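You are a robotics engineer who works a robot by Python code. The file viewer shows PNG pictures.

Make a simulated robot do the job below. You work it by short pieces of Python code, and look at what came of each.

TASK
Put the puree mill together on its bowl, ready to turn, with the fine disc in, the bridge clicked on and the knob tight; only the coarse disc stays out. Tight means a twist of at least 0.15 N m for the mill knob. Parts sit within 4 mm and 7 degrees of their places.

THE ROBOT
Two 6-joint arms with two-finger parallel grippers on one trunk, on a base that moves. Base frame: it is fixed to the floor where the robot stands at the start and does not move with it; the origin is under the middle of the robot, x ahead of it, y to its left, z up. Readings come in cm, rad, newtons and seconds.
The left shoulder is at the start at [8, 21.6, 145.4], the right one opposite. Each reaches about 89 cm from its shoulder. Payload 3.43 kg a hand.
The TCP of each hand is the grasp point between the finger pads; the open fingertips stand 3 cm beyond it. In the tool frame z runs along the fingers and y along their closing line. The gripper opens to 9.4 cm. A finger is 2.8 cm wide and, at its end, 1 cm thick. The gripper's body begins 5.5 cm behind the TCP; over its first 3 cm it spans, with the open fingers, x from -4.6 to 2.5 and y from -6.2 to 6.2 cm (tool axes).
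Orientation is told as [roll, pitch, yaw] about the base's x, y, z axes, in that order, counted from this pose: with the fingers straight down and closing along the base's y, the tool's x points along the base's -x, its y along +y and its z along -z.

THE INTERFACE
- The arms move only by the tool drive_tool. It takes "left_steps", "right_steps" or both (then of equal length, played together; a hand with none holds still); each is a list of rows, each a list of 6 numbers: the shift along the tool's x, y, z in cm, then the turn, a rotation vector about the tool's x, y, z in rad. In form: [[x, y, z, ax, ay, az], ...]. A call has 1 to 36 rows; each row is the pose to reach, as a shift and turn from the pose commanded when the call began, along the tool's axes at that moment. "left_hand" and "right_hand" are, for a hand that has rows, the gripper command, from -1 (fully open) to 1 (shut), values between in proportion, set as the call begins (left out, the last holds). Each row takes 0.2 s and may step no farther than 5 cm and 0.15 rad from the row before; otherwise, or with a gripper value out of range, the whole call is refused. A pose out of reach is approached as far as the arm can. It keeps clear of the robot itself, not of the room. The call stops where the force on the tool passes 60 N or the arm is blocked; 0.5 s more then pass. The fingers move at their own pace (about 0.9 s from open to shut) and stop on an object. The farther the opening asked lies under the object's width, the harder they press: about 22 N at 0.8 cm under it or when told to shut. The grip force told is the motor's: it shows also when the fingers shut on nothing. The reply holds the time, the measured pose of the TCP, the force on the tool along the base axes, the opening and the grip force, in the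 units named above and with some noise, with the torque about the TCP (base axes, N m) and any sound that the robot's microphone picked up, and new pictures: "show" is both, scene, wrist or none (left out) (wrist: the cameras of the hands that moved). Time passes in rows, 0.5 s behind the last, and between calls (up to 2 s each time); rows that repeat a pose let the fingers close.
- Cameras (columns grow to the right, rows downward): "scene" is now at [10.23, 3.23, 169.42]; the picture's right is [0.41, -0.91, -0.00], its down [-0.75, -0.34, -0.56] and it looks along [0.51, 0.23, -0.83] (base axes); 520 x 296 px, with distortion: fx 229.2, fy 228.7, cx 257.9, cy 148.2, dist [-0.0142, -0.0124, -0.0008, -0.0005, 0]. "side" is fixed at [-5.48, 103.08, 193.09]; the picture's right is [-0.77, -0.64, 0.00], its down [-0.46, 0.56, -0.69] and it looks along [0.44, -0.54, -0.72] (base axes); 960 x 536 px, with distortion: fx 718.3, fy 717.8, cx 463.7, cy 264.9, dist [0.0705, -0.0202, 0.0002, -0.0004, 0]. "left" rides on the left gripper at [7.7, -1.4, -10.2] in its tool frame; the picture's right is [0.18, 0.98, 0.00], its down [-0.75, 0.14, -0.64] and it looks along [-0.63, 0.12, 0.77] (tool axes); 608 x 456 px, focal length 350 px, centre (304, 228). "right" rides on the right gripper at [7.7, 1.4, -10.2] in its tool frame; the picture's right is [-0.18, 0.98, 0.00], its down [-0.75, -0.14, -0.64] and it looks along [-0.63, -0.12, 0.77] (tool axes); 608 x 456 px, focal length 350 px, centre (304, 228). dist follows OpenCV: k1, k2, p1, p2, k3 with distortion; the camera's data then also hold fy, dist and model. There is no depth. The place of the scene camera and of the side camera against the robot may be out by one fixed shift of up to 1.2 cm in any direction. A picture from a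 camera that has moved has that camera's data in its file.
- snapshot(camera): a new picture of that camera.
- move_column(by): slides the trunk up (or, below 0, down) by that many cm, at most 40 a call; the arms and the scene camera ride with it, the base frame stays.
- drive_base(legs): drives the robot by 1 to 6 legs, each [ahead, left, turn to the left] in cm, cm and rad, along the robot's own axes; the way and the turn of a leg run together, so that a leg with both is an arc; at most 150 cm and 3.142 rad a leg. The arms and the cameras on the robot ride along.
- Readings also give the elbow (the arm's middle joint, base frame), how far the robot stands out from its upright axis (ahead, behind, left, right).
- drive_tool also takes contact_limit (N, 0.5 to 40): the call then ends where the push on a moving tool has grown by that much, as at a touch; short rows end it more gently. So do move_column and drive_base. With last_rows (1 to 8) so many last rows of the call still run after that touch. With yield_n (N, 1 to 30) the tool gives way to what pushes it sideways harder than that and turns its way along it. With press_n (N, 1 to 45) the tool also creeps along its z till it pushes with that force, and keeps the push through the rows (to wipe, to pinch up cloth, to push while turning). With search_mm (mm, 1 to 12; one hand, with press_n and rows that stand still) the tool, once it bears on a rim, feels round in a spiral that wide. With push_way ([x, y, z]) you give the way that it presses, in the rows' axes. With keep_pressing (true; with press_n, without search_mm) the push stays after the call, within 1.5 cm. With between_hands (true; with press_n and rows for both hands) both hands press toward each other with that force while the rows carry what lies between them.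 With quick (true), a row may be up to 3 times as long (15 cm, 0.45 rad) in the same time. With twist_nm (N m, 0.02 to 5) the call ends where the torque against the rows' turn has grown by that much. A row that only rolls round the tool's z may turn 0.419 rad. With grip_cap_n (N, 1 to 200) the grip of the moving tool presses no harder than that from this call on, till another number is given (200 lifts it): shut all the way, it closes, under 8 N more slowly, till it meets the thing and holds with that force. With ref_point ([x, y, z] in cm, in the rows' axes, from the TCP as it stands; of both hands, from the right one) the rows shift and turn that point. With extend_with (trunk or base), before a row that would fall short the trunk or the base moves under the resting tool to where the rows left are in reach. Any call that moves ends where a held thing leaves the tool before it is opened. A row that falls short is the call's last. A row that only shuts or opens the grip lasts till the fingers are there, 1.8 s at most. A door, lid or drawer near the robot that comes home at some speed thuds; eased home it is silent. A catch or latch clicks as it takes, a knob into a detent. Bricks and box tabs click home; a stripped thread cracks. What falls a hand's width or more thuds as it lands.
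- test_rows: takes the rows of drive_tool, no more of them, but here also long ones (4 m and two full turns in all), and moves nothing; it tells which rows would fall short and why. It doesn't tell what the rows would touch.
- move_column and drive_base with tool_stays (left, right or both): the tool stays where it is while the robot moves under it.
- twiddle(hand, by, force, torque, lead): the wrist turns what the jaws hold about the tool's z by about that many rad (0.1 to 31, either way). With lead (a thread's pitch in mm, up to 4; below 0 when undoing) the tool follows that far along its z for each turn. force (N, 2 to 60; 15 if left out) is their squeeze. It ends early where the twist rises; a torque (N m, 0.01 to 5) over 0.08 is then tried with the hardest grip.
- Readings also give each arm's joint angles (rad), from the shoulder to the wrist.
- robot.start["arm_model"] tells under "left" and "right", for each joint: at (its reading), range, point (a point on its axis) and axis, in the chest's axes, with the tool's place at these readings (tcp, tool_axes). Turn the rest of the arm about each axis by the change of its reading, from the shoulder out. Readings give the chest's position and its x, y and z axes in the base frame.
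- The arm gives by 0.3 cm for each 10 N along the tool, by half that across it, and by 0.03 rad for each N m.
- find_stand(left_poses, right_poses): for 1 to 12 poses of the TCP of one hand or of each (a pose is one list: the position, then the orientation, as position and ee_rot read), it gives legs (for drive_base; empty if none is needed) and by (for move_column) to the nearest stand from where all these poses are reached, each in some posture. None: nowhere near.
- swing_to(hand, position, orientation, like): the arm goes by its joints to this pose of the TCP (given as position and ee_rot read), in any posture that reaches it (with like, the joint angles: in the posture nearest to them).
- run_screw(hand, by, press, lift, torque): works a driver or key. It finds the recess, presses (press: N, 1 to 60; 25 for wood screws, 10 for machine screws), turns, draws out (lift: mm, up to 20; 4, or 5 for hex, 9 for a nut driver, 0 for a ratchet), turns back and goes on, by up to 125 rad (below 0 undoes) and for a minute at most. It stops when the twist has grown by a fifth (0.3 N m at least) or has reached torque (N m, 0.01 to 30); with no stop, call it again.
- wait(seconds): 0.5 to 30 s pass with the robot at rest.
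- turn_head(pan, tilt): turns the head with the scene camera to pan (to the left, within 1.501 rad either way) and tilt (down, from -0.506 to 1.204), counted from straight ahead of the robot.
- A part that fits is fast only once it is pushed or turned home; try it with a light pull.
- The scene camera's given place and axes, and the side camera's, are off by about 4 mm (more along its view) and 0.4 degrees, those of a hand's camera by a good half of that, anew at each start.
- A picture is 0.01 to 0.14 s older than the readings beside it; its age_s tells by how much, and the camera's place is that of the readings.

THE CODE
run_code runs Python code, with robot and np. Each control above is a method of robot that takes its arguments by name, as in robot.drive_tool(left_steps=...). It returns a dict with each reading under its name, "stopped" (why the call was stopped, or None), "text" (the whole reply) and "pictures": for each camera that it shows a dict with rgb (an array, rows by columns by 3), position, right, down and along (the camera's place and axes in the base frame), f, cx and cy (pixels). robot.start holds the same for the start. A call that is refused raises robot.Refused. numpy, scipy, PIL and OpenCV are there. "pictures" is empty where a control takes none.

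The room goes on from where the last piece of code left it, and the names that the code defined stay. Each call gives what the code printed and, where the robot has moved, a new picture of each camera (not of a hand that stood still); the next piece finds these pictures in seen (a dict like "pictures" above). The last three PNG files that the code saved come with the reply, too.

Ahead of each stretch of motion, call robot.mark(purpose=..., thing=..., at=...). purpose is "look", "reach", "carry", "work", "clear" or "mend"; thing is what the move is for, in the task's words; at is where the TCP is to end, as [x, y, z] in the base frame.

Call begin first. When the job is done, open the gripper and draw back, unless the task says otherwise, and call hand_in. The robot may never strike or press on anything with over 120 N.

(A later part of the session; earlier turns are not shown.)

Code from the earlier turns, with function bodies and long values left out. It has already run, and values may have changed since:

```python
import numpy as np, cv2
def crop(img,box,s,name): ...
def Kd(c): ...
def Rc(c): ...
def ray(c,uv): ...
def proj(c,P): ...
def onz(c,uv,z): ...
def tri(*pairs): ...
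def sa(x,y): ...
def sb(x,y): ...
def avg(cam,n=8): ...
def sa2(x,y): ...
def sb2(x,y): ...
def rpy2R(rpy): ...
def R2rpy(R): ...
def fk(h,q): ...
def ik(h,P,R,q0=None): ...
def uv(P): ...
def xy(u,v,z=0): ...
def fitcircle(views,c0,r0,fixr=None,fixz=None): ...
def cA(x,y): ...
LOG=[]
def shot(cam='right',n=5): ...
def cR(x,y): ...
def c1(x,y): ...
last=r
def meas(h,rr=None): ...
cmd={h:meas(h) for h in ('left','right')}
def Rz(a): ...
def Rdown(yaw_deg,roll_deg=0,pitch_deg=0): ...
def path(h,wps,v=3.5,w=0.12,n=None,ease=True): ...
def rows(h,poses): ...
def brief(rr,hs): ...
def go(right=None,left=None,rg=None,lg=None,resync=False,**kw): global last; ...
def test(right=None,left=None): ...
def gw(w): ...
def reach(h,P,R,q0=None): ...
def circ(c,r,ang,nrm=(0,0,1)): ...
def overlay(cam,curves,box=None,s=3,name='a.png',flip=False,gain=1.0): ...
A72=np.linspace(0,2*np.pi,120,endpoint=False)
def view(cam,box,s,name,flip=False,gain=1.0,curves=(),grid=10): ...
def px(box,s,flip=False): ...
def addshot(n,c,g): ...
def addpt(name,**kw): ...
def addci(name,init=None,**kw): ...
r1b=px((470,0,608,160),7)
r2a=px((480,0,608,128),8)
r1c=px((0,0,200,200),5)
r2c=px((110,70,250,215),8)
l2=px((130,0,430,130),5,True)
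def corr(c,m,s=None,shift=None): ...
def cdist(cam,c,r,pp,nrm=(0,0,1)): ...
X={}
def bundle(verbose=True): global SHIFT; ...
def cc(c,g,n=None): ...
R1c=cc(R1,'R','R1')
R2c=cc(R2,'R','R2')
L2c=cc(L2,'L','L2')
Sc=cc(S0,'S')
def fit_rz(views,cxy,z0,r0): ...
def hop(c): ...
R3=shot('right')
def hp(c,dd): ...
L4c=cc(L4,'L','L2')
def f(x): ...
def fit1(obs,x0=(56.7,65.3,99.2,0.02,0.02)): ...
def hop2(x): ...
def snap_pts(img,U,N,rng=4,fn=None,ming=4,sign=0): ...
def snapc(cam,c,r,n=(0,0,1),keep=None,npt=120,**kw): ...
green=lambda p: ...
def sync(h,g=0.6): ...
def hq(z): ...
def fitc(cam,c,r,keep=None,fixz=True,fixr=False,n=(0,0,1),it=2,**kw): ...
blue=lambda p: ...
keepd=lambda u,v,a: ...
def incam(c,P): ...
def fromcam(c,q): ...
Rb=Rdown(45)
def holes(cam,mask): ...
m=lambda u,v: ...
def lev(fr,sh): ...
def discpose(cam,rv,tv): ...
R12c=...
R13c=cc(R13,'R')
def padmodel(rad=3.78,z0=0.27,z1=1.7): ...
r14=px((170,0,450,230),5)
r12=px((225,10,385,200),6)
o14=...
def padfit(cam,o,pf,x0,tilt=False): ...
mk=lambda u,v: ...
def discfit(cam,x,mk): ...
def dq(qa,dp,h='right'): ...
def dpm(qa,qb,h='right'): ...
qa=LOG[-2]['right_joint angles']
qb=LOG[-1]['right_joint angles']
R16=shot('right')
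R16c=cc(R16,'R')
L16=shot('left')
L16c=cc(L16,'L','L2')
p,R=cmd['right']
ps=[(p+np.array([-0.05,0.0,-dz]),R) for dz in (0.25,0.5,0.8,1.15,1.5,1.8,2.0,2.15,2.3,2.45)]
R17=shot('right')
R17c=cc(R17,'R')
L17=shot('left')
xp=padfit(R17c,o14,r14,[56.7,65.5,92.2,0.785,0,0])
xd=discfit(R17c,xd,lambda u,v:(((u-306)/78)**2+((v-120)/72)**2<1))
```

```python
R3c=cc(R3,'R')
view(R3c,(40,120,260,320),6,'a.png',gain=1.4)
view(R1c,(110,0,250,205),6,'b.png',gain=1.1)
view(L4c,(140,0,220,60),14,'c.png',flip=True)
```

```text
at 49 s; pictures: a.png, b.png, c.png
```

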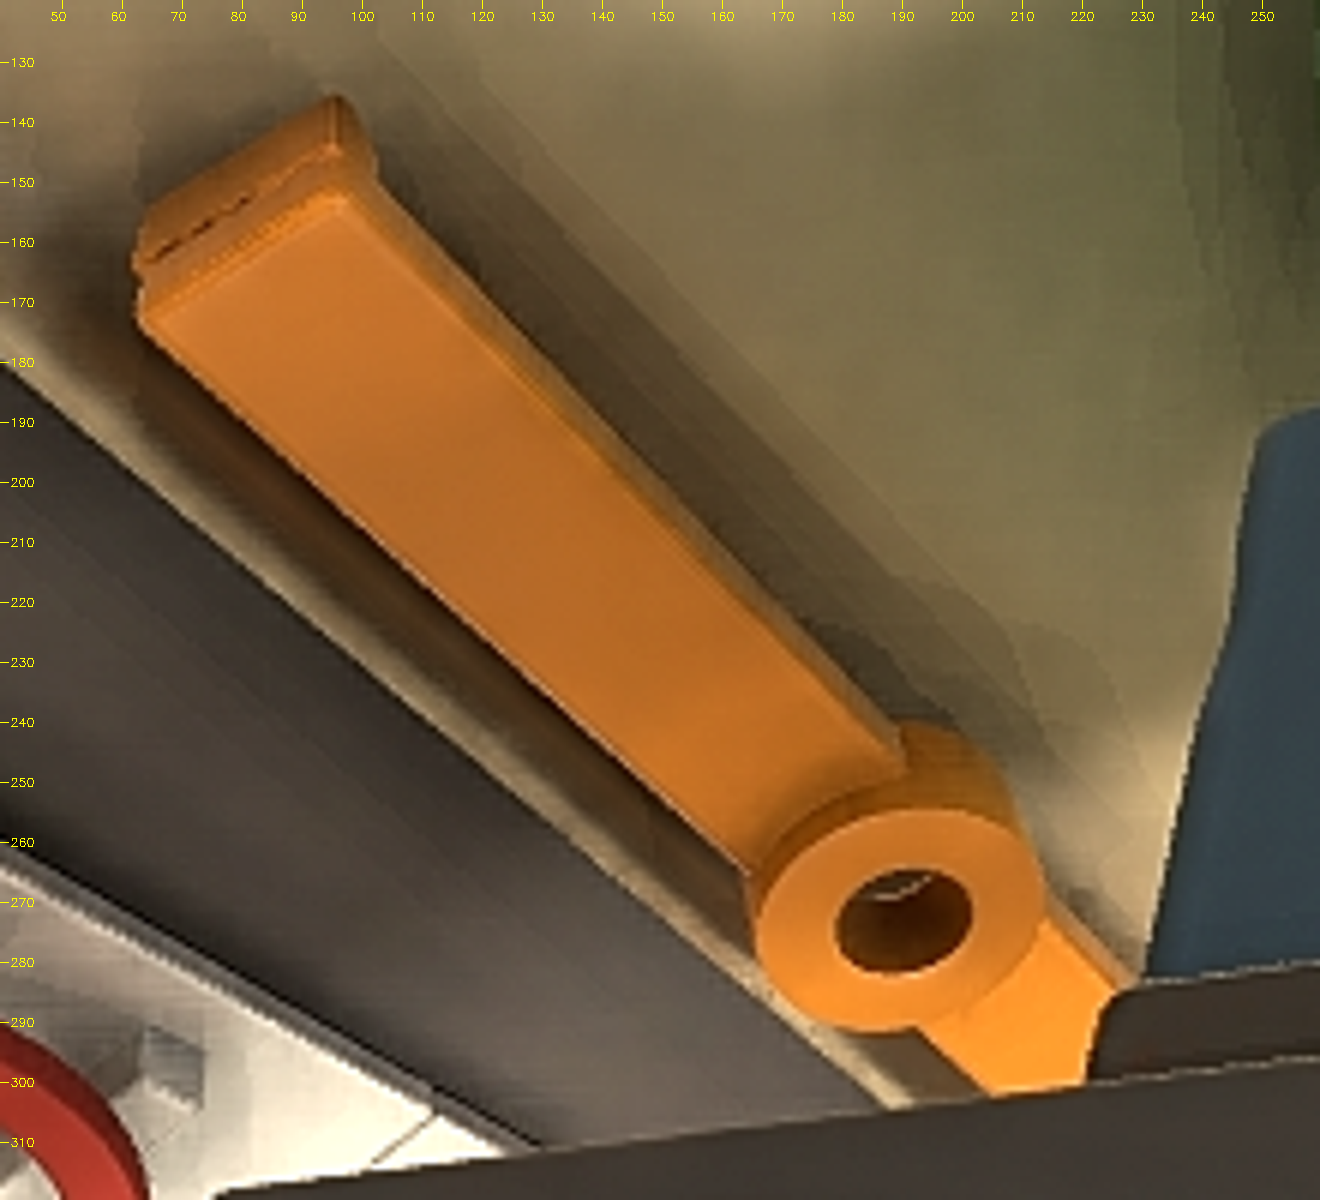

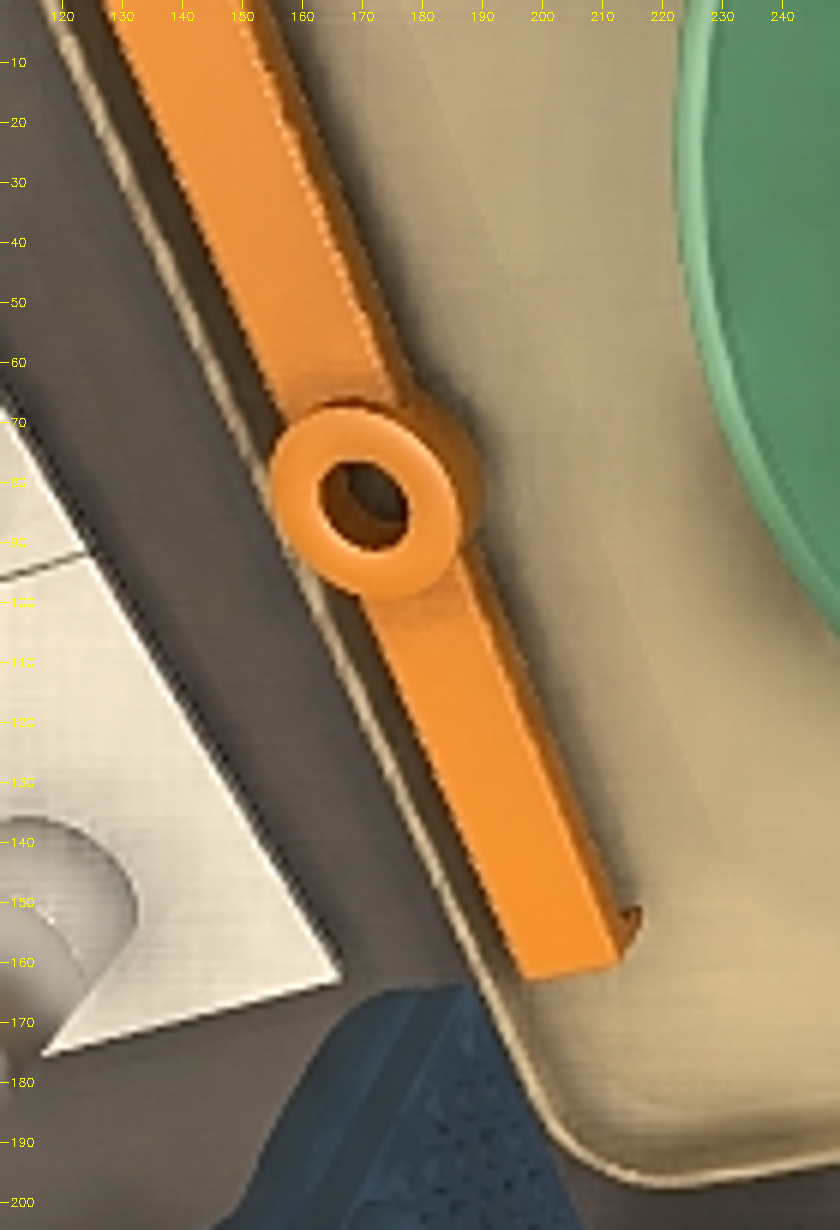

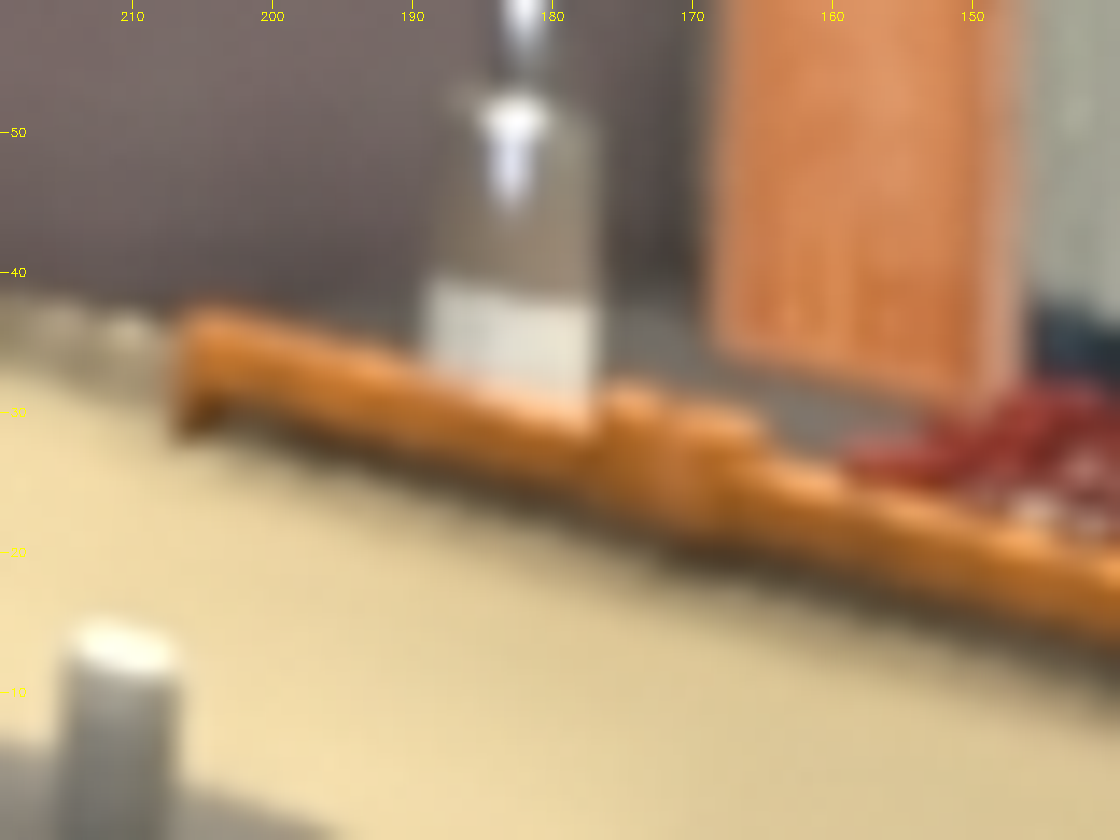

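```python
a3=px((40,120,260,320),6);b1=px((110,0,250,205),6)
print('hole',tri((R3c,a3(904,921)),(R1c,b1(364,506)),(R2c,r2c(813,970))))
bh=X['bridgehole']
for cam in (R1c,R3c):
    o=fitc(cam,bh,0.55,rng=3,sign=1,npt=40);print(o[0],o[1],o[3])
    o=fitc(cam,bh,1.2,lambda u,v,a:(a>0.2*np.pi)&(a<1.9*np.pi),rng=3,sign=-1,npt=60);print(o[0],o[1],o[3])
print('near corners',tri((R3c,a3(343,205)),(R2c,r2c(337,185))),tri((R3c,a3(146,327)),(R2c,r2c(163,297))))
for z in (87.0,87.3): print(z,[uv(onz(R1c,b1(*p),z)) for p in [(526,978),(620,962)]],[uv(onz(R3c,a3(*p),z)) for p in [(343,205),(146,327)]])
print('hook foot',uv(onz(R3c,a3(338,97),85.35)),uv(onz(R3c,a3(375,150),85.35)),uv(onz(R1c,b1(641,912),85.35)))
print('hole uv',uv(bh))
for z in (86.2,86.6,87): print(z,[uv(onz(R1c,b1(*p),z)).round(2) for p in [(55,10),(230,410),(440,880)]],[uv(onz(R3c,a3(*p),z)).round(2) for p in [(10,352),(400,680),(880,1085)]])
for z in (86,86.3,86.6): print('boss foot',z,np.linalg.norm(onz(R1c,b1(486,470),z)[:2]-bh[:2]),np.linalg.norm(onz(R3c,a3(950,728),z)[:2]-bh[:2]))
```

```text
hole (array([77.248,  9.319, 87.834]), array([0.091, 0.049, 0.093]))
[77.342  9.289 87.616] 0.5568145086734871 0.0993434575086181
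[77.38   9.267 87.616] 1.2182867431632178 0.7237009432569553
[77.527  9.224 87.616] 0.5639410011098943 0.07353037877287054
[77.541  9.223 87.616] 1.2050065342018836 0.6557840749457604
near corners (array([69.949,  8.586, 88.614]), array([0.04, 0.04])) (array([70.416,  7.158, 88.131]), array([0.035, 0.035]))
87.0 [array([84.564, -9.45 , 87.   ]), array([84.571, -7.947, 87.   ])] [array([70.533, -8.043, 87.   ]), array([70.528, -9.524, 87.   ])]
87.3 [array([84.418, -9.317, 87.3  ]), array([84.425, -7.83 , 87.3  ])] [array([70.452, -7.962, 87.3  ]), array([70.447, -9.414, 87.3  ])]
hook foot [70.354 -7.978 85.35 ] [70.779 -8.045 85.35 ] [84.597 -7.955 85.35 ]
hole uv [77.399 -8.601 87.616]
86.2 [array([ 71.79, -10.38,  86.2 ]), array([ 76.29, -10.44,  86.2 ]), array([ 83.13, -10.45,  86.2 ])] [array([ 70.42, -10.57,  86.2 ]), array([ 73.92, -10.55,  86.2 ]), array([ 80.17, -10.54,  86.2 ])]
86.6 [array([ 71.78, -10.2 ,  86.6 ]), array([ 76.22, -10.25,  86.6 ]), array([ 82.96, -10.26,  86.6 ])] [array([ 70.32, -10.4 ,  86.6 ]), array([ 73.73, -10.39,  86.6 ]), array([ 79.83, -10.37,  86.6 ])]
87 [array([ 71.76, -10.01,  87.  ]), array([ 76.14, -10.07,  87.  ]), array([ 82.79, -10.08,  87.  ])] [array([ 70.22, -10.23,  87.  ]), array([ 73.54, -10.22,  87.  ]), array([ 79.48, -10.21,  87.  ])]
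boss foot 86 1.128841936171706 0.9152432938774255
boss foot 86.3 1.220028412844488 1.0309162709352901
boss foot 86.6 1.3176663090110587 1.1737405045522609
at 49 s; pictures: none, as the robot has not moved
```

```python
for z in (85.8,86.2,86.6,87.0):
    print(z,'R2',[uv(onz(R2c,r2a(*p),z)).round(2)[:2] for p in [(942,40),(915,250),(880,500)]],'R12',[uv(onz(R12c,r12(*p),z)).round(2)[:2] for p in [(884,100),(895,350),(908,620)]],'R1',[uv(onz(R1c,r1b(*p),z)).round(2)[:2] for p in [(945,700),(900,810)]])
view(R13c,(350,0,430,220),5,'a.png')
```

```text
85.8 R2 [array([82.27, 26.28]), array([84.46, 26.33]), array([87.33, 26.35])] R12 [array([81.72, 25.46]), array([84.17, 25.43]), array([87.25, 25.4 ])] R1 [array([85.89, 26.02]), array([87.26, 25.95])]
86.2 R2 [array([82.  , 25.77]), array([84.15, 25.81]), array([86.97, 25.83])] R12 [array([81.64, 25.41]), array([84.05, 25.37]), array([87.08, 25.35])] R1 [array([85.69, 25.71]), array([87.04, 25.64])]
86.6 R2 [array([81.72, 25.25]), array([83.83, 25.3 ]), array([86.61, 25.32])] R12 [array([81.56, 25.35]), array([83.93, 25.32]), array([86.91, 25.3 ])] R1 [array([85.48, 25.4 ]), array([86.82, 25.34])]
87.0 R2 [array([81.44, 24.73]), array([83.52, 24.78]), array([86.25, 24.8 ])] R12 [array([81.48, 25.3 ]), array([83.81, 25.27]), array([86.73, 25.24])] R1 [array([85.28, 25.09]), array([86.59, 25.03])]
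at 49 s; pictures: a.png
```

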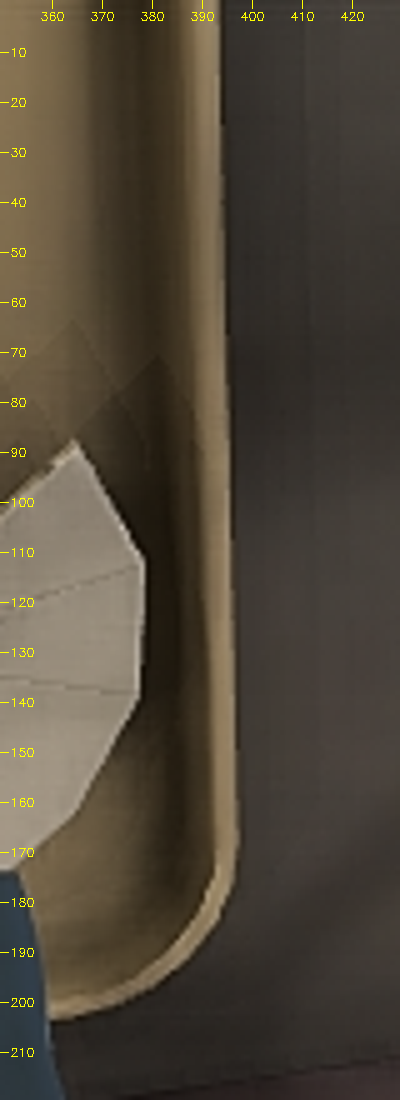

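```python
P,e=tri((R1c,r1c(472,868)),(L2c,(182.5,52)),(Sc,(441,152)));print('faucet foot',uv(P),e)
P,e=tri((L2c,l2(1252,165)),(Sc,(446,104)));print('faucet top',uv(P),e)
sync('right',0.6);p,R=cmd['right']
Rbr=Rdown(13.2);Pb=np.array([77.42,9.27,96.0])
wps=[(p+[0,0,5.2],R),(np.array([58.2,62.5,105]),Rdown(43)),(np.array([66,43,105.3]),Rdown(31)),(np.array([73.5,19,102]),Rdown(17)),(np.array([77.2,10,98.5]),Rdown(13.5)),(Pb,Rbr)]
ps=path('right',wps,v=4.0);print(len(ps))
t=robot.test_rows(right_steps=rows('right',ps+[(Pb+[0,0,-3.5],Rbr),(Pb+[0,0,-6.3],Rbr)]))['text'];print(t)
```

```text
faucet foot [ 82.262 -16.228  90.818] [0.226 0.327 0.135]
faucet top [ 83.408 -20.771 100.752] [0.364 0.364]
20
every row is in reach
at 49 s; pictures: scene, side
```

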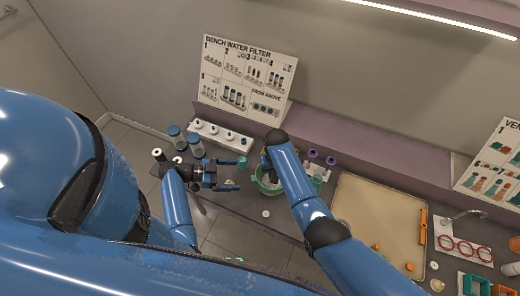

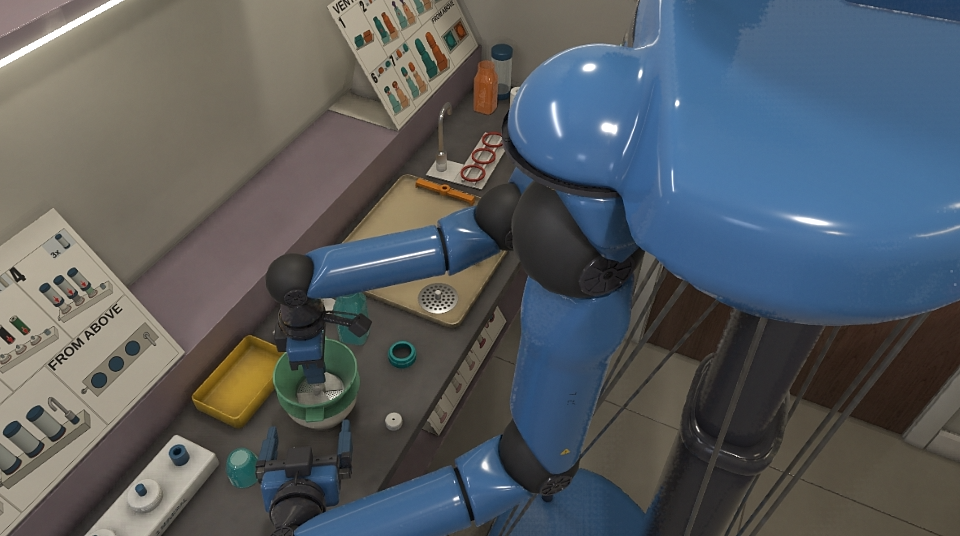

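```python
robot.mark(purpose='clear',thing='paddle',at=list(p+[0,0,6]))
rr=go([cmd['right']],rg=gw(3.8))
robot.mark(purpose='reach',thing='bridge',at=[77.42,9.27,89.8])
rr=go(ps)
R18=shot('right');R18c=cc(R18,'R');L18=shot('left');L18c=cc(L18,'L','L2');S18=avg('side')
view(R18c,(230,0,390,240),5,'a.png',curves=[circ([77.42,9.27,87.7],1.2,A72[::3])])
view(L18c,(260,80,340,170),12,'b.png',flip=True,curves=[np.array([56.6,65.52,0])+np.outer(np.arange(96,101,0.5),[0,0,1])])
view(cc(S18,'S'),(260,315,370,435),9,'c.png')
```

```text
stopped: None t 49.6 chest z 150.59
right [56.74, 65.33, 97.3] [-0.46 -0.29 45.03] F [-0.1, 0.7, 0.0] T [-0.01, -0.01, 0.0] w 3.78 0.0 q [-0.721, 0.588, 0.0, 0.949, -0.007, -1.534, 0.166]
>> right joints allow a turn about the tool's z of: [2.793, -3.142]
stopped: None t 54.0 chest z 150.59
right [77.38, 9.18, 96.06] [ 0.23  0.17 13.29] F [0.7, -0.8, 0.2] T [0.01, 0.02, 0.0] w 3.78 0.0 q [0.45, 0.567, 0.0, 0.946, 0.002, -1.517, -0.452]
>> right joints allow a turn about the tool's z of: [3.316, -2.443]
at 54 s; pictures: scene, right, side, a.png, b.png, c.png
```

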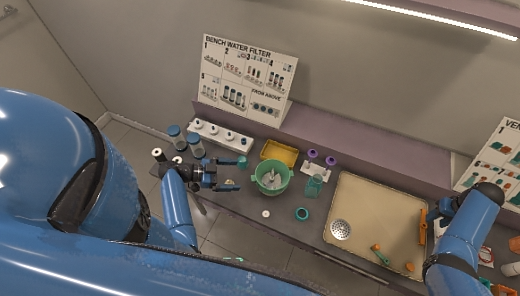

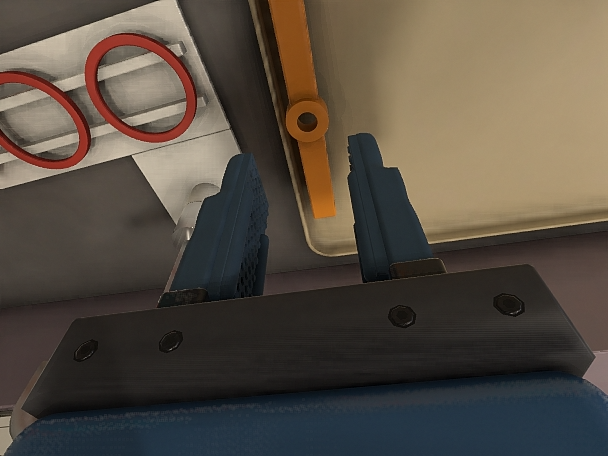

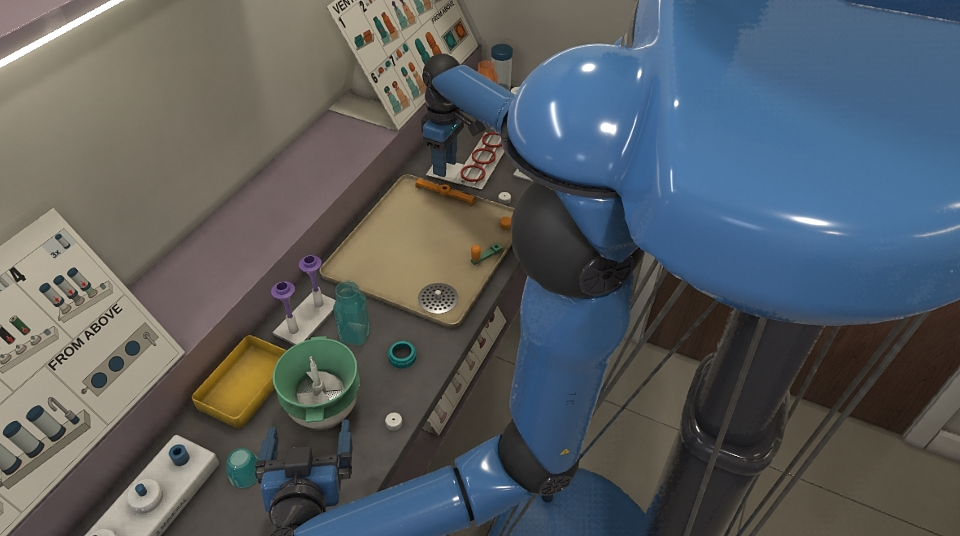

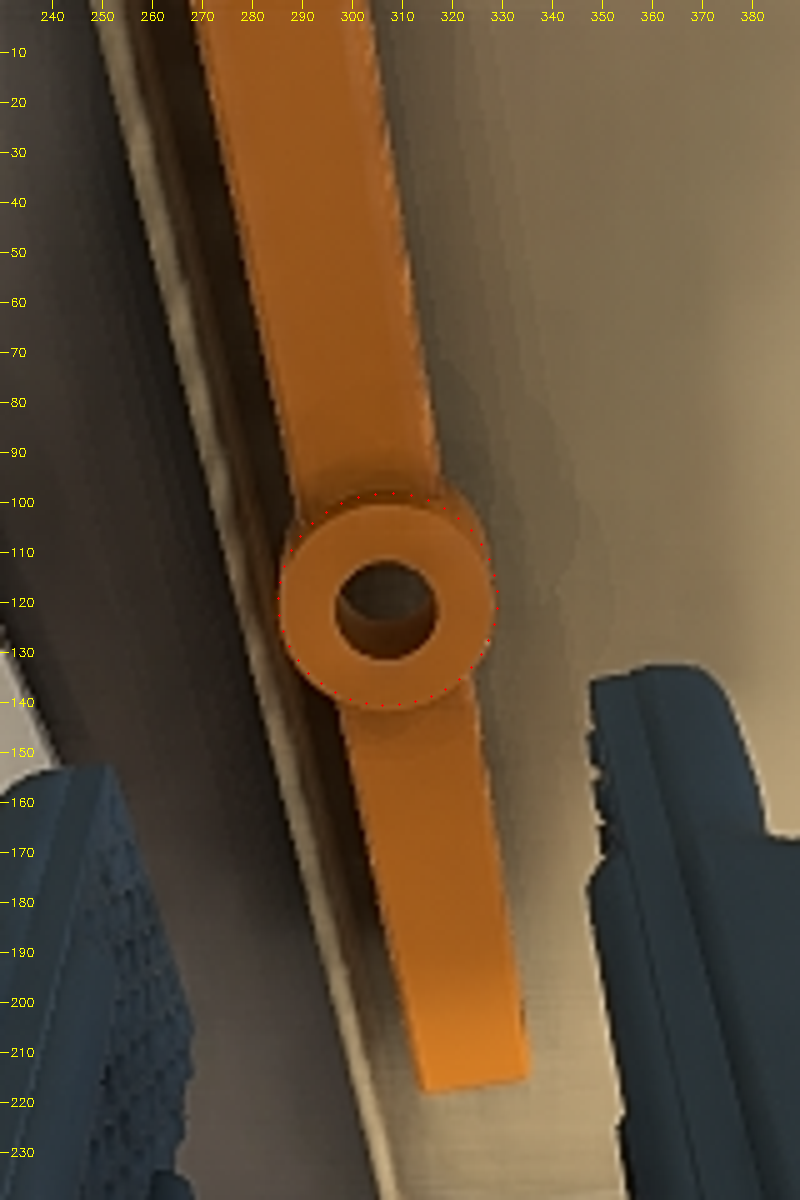

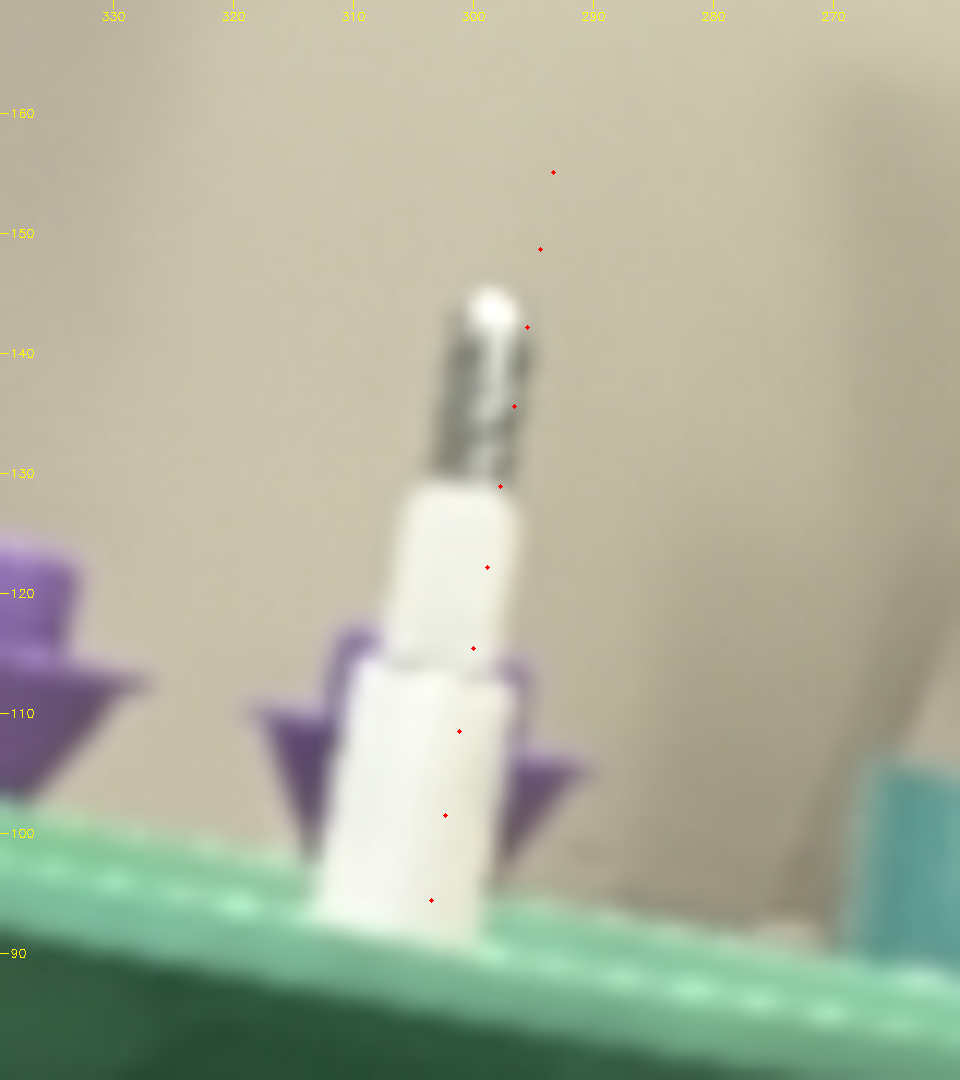

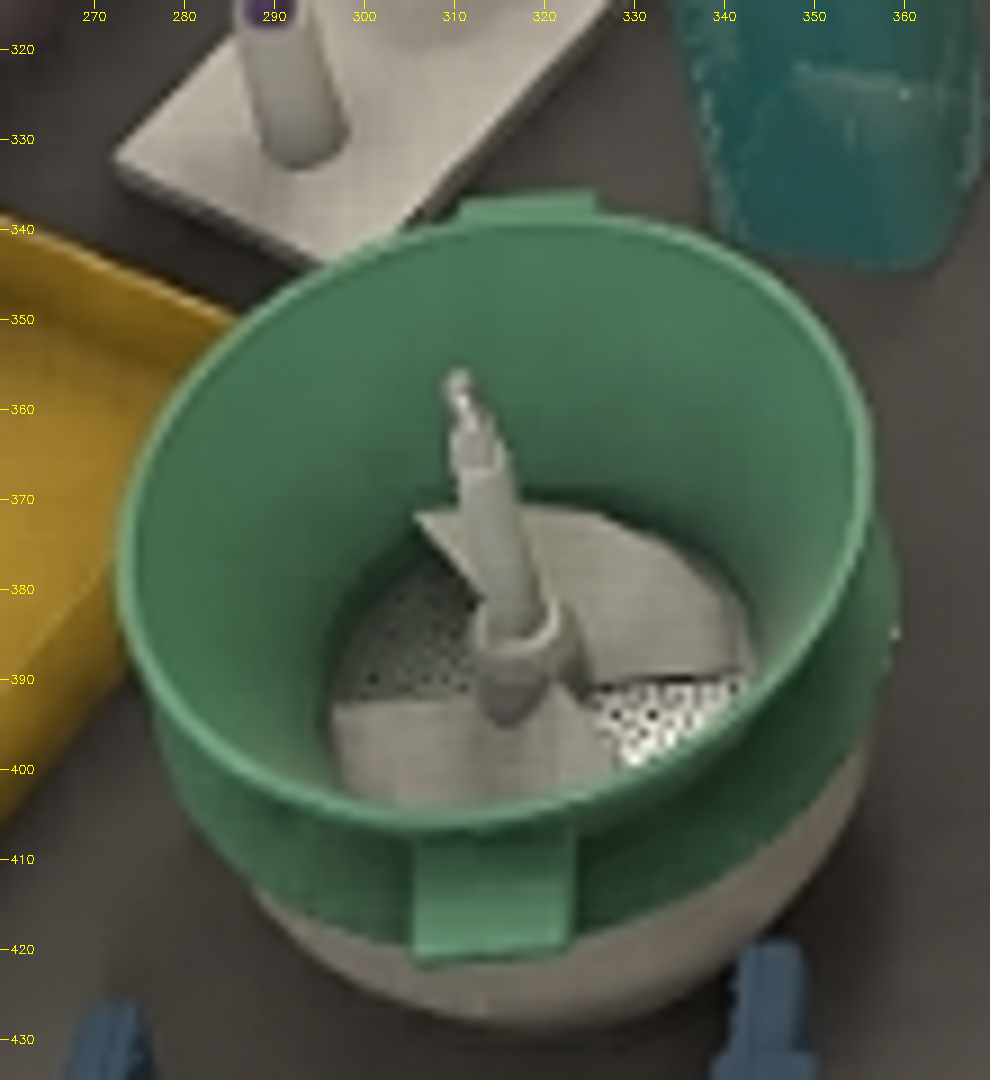

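```python
o=fitc(R18c,[77.45,9.27,87.7],0.56,rng=3,sign=1,npt=40);print(o[0],o[1],o[3])
r18=px((230,0,390,240),5)
e1=[onz(R18c,r18(*q),87.2) for q in [(192,5),(423,1093)]];e2=[onz(R18c,r18(*q),87.2) for q in [(370,5),(528,1078)]]
print([np.degrees(np.arctan2(*(e[1]-e[0])[[1,0]])) for e in (e1,e2)],e1,e2)
sync('right',0.6)
Pg=np.array([o[0][0]+0.1,o[0][1],89.85])
rr=go(path('right',[(Pg+[0,0,1.0],Rbr)],v=2.2))
rr=go([(Pg+[0,0,dz],Rbr) for dz in (0.6,0.3,0.1,0.0)],contact_limit=3)
if not rr['stopped']:
    rr=go([cmd['right']],rg=1)
R19=shot('right');R19c=cc(R19,'R')
view(R19c,(200,0,420,300),4,'a.png',curves=[circ(o[0],1.2,A72[::3])],gain=1.3)
```

```text
[77.512  9.257 87.7  ] 0.559593793703824 0.08015367849315375
[np.float64(13.06389289715333), np.float64(12.388637406338576)] [array([72.026,  7.206, 87.2  ]), array([84.6  , 10.124, 87.2  ])] [array([71.954,  8.84 , 87.2  ]), array([84.275, 11.546, 87.2  ])]
stopped: None t 55.3 chest z 150.59
right [77.42, 9.34, 90.67] [ 0.11  0.06 13.29] F [-0.4, -0.8, 0.4] T [-0.02, 0.03, 0.0] w 3.78 0.1 q [0.449, 0.642, 0.0, 0.639, 0.002, -1.283, -0.449]
>> right joints allow a turn about the tool's z of: [3.316, -2.443]
stopped: None t 56.4 chest z 150.59
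right [77.55, 9.17, 89.72] [ 0.11  0.   13.29] F [0.4, 0.4, -0.4] T [0.0, -0.01, -0.02] w 3.78 0.1 q [0.449, 0.686, 0.0, 0.524, 0.002, -1.21, -0.45]
>> right joints allow a turn about the tool's z of: [3.316, -2.443]
stopped: None t 57.4 chest z 150.59
right [77.55, 9.19, 89.67] [-0.34 -0.17 13.35] F [-0.5, 0.5, -0.5] T [0.01, -0.02, 0.01] w 2.29 21.6 q [0.447, 0.675, 0.0, 0.539, -0.005, -1.211, -0.445]
>> right joints allow a turn about the tool's z of: [3.316, -2.443]
at 57 s; pictures: scene, right, side, a.png
```

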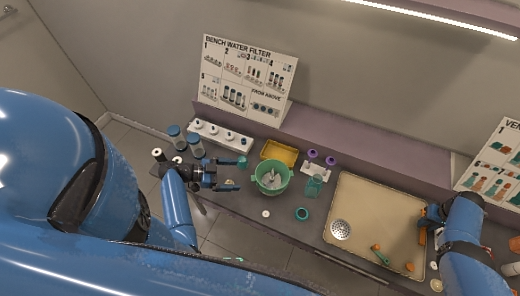

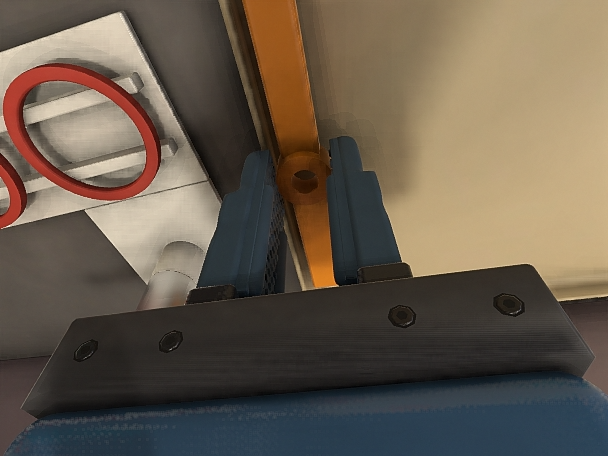

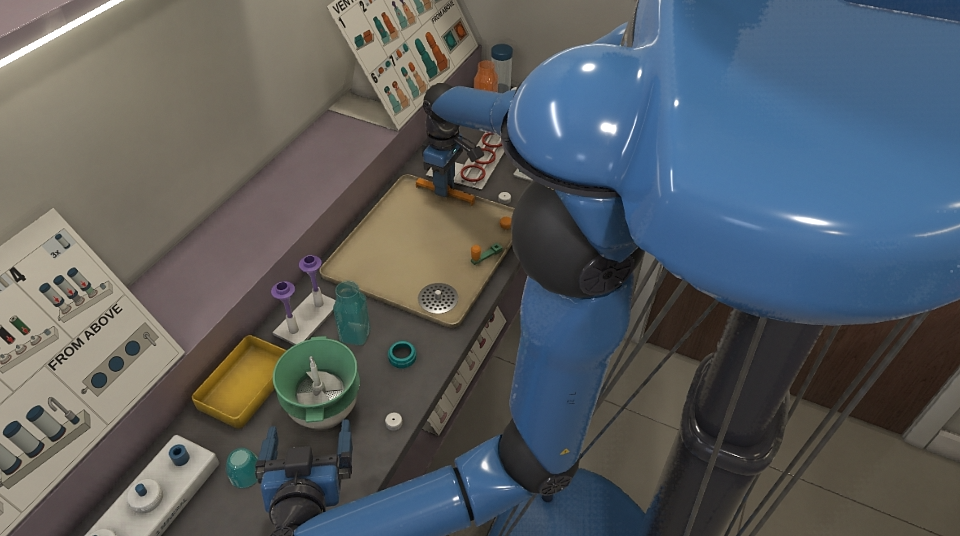

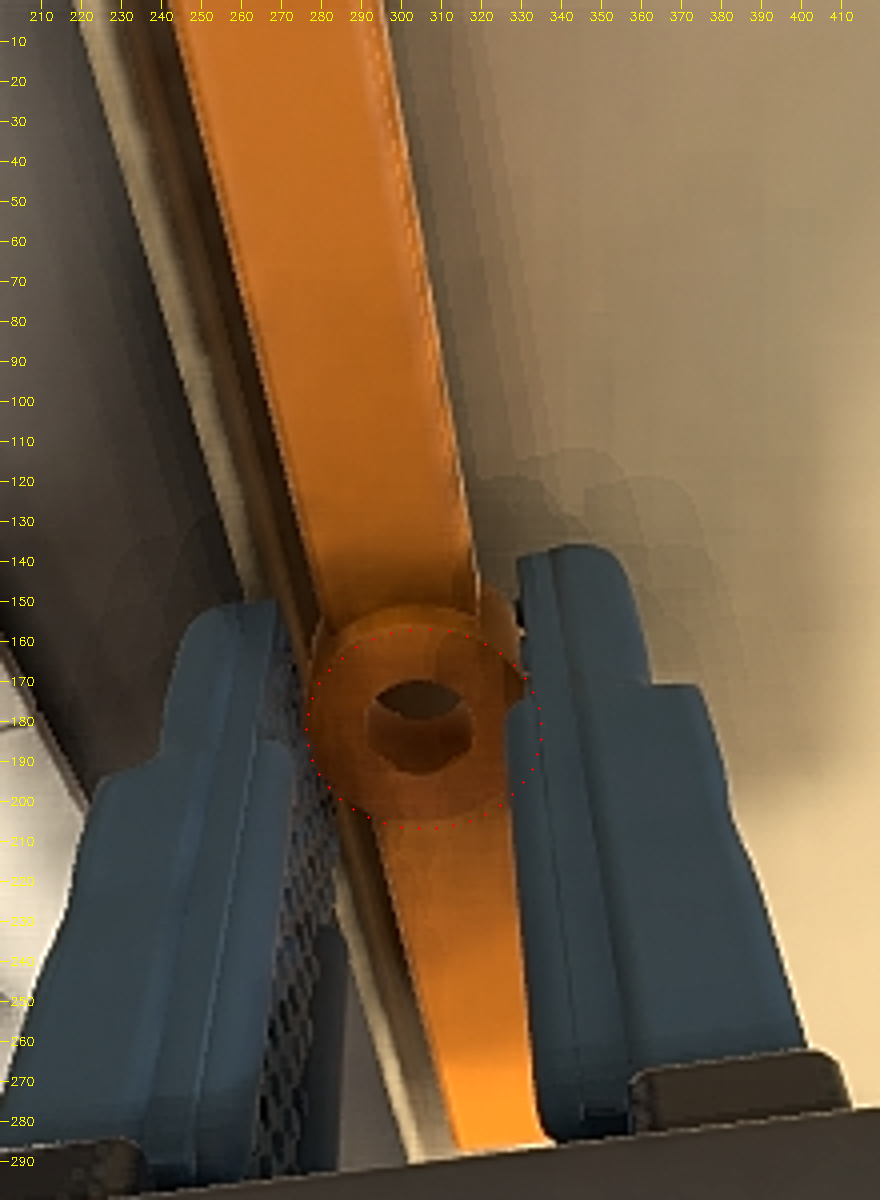

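```python
sync('right',0.6);p,R=cmd['right']
wps=[(p+[0,0,4],Rbr),(np.array([76,14,100]),Rdown(15)),(np.array([72,33,105.5]),Rdown(26)),(np.array([64,53,106.5]),Rdown(38)),(np.array([57.4,64.6,106]),Rdown(44.5)),(np.array([56.7,65.5,104.0]),Rb)]
ps=path('right',wps,v=3.8);print(len(ps))
t=robot.test_rows(right_steps=rows('right',ps))['text'];print(t)
if 'every row' in t:
    robot.mark(purpose='carry',thing='bridge',at=[56.7,65.5,99.3])
    rr=go(ps)
    R20=shot('right');R20c=cc(R20,'R');L20=shot('left');L20c=cc(L20,'L','L2')
    view(R20c,(150,0,470,300),4,'a.png',gain=1.3)
    view(L20c,(190,50,420,220),6,'b.png',flip=True,curves=[np.array([56.6,65.52,0])+np.outer(np.arange(96,104,0.5),[0,0,1])])
```

```text
21
every row is in reach
stopped: None t 62.0 chest z 150.59
right [57.0, 65.53, 104.01] [ 0.    0.06 44.63] F [0.4, 0.1, 0.0] T [0.04, 0.02, 0.0] w 2.29 21.7 q [-0.714, 0.592, 0.0, 1.155, 0.0, -1.749, 0.164]
>> right joints allow a turn about the tool's z of: [2.793, -3.142]
at 62 s; pictures: scene, right, side, a.png, b.png
```

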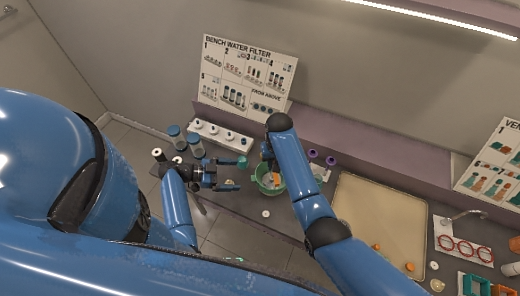

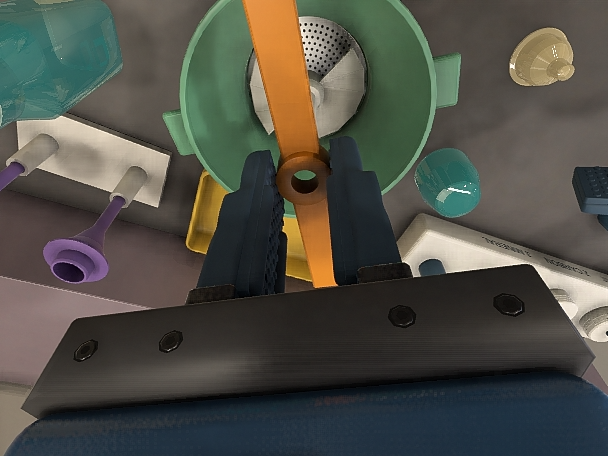

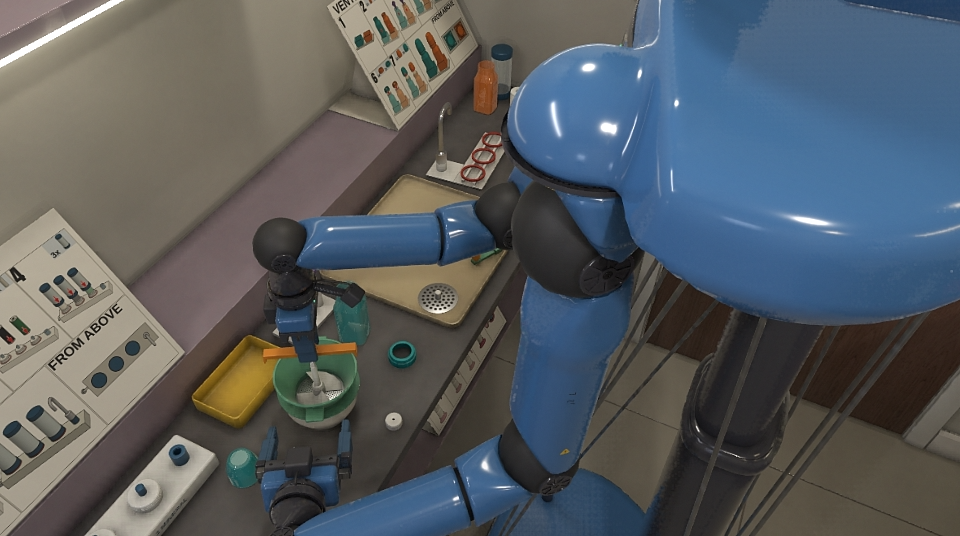

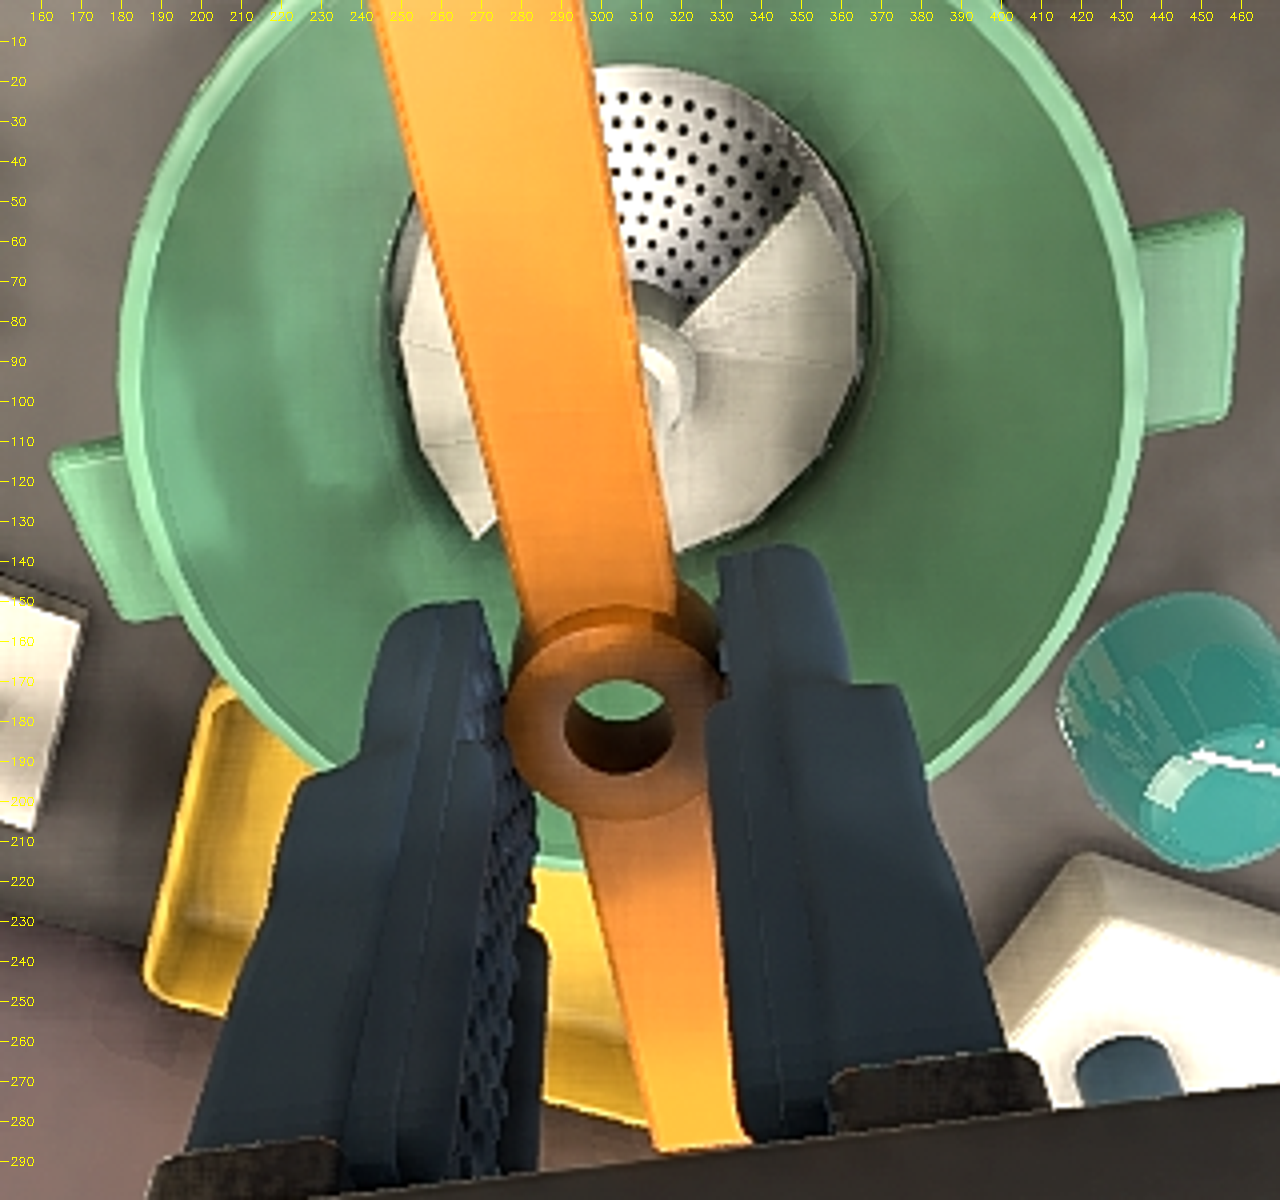

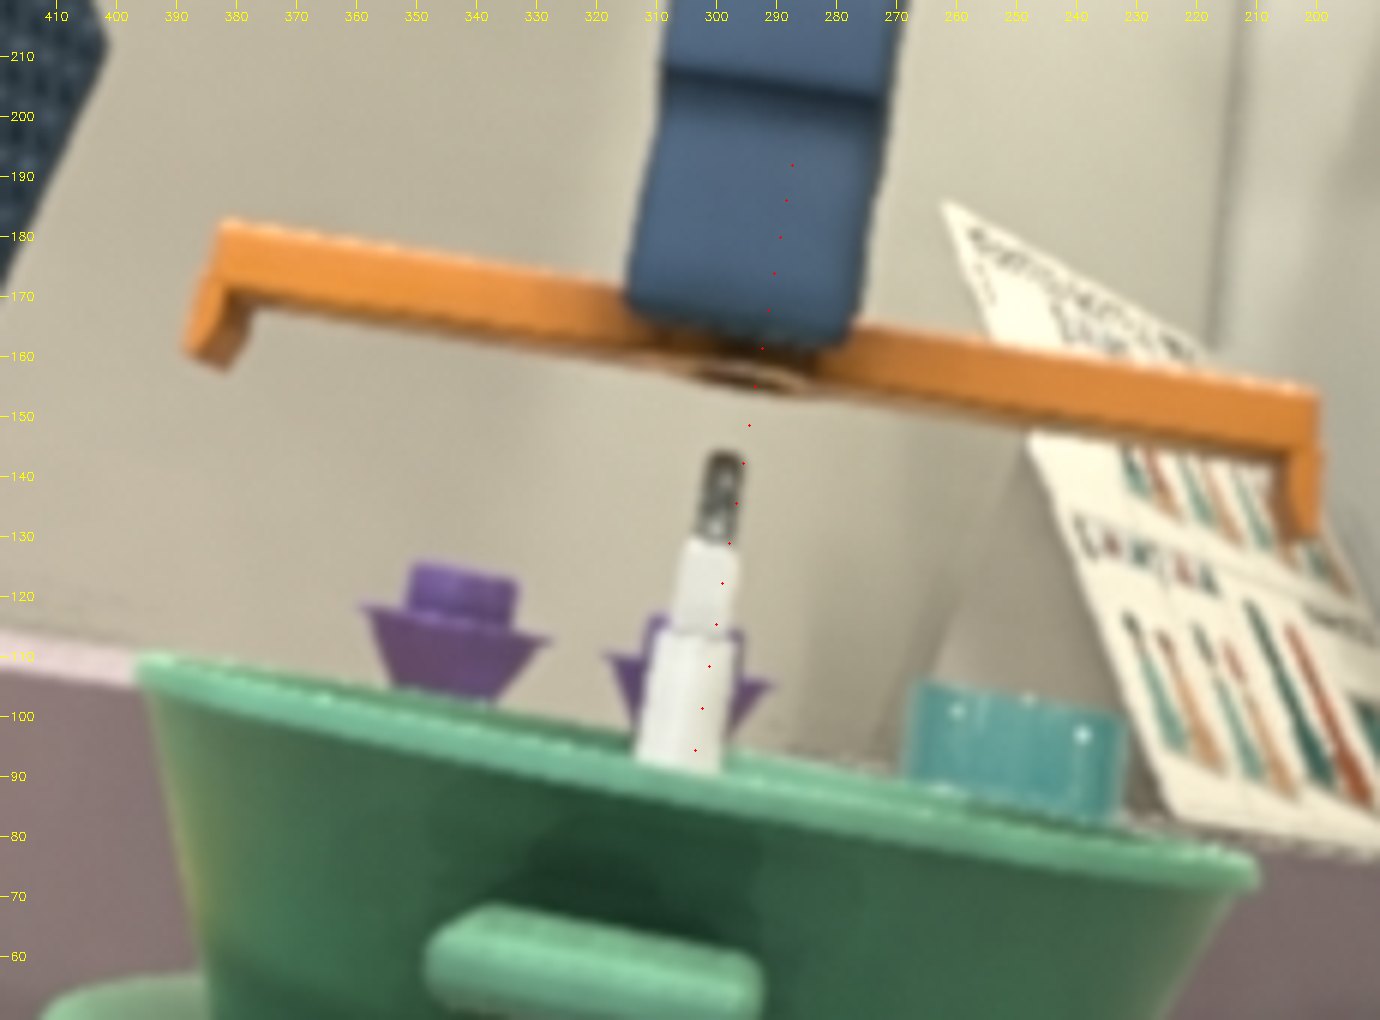

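```python
eS=np.array([1,1,0])/2**.5; eT=np.array([-1,1,0])/2**.5
def st_(P): P=np.array(P); return np.array([P@eS,P@eT,P[2]])
def ont(cam,uv_,t):
    o,v=ray(cam,uv_); return st_(o+v*(t-o@eT)/(v@eT))
hr=fitc(R20c,[56.7,65.6,96.05],6.78,lambda u,v,a:((v>10)&(v<50))|((v>114)&(v<185)&(u>400))|((v>50)&(v<104)&(u<200))|((v>172)&(v<190)&(u<238))|((u>284)&(u<296)&(v>200)),rng=5,fn=green,sign=-1,npt=240);print('rim',st_(hr[0]),hr[1],hr[3])
pm=meas('right')[0]
ho=fitc(R20c,[pm[0],pm[1],102.0],0.56,rng=4,npt=40,it=3);print('hole',st_(ho[0]),ho[1],ho[3],len(ho[2]))
ra=px((150,0,470,300),4)
print('hole by hand',st_(onz(R20c,ra(620,727),102.0)))
xp=padfit(R20c,{'A3':(401,337),'A4':(428,446),'A5':(477,540),'B5':(810,191),'B4':(856,263),'B3':(858,360),'B2':(822,452),'B1':(758,520)},ra,[56.7,65.5,89.9,0.785,0,0]);print('paddle',st_(xp[:3]))
t0=st_(hr[0])[1]; lb=px((190,50,420,220),6,True)
for n_,q,dt in [('endL',(222,222),.75),('endR',(1320,388),.75),('footL',(184,345),.75),('footR',(1322,525),.75),('hole',(748,378),0),('stud',(724,455),0),('shaft',(680,740),0),('rimL',(133,668),0),('rimR',(1260,875),0)]: print(n_,ont(L20c,lb(*q),t0+dt))
```

```text
rim [86.481  6.273 96.05 ] 6.697549966890587 0.13177383194230155
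hole [ 86.549   6.11  102.   ] 0.5570204659066021 0.17383540553529211 40
hole by hand [ 86.536   6.127 102.   ]
[56.756 65.64  89.723] [46.071 -0.001 -0.   ] 1.329758141523564
paddle [86.547  6.282 89.723]
endL [ 93.65    7.023 101.346]
endR [ 79.371   7.023 101.54 ]
footL [93.73   7.023 99.682]
footR [79.222  7.023 99.891]
hole [ 86.468   6.273 100.591]
stud [86.608  6.273 99.569]
shaft [86.552  6.273 96.083]
rimL [93.566  6.273 95.691]
rimR [79.486  6.273 95.83 ]
at 62 s; pictures: none, as the robot has not moved
```

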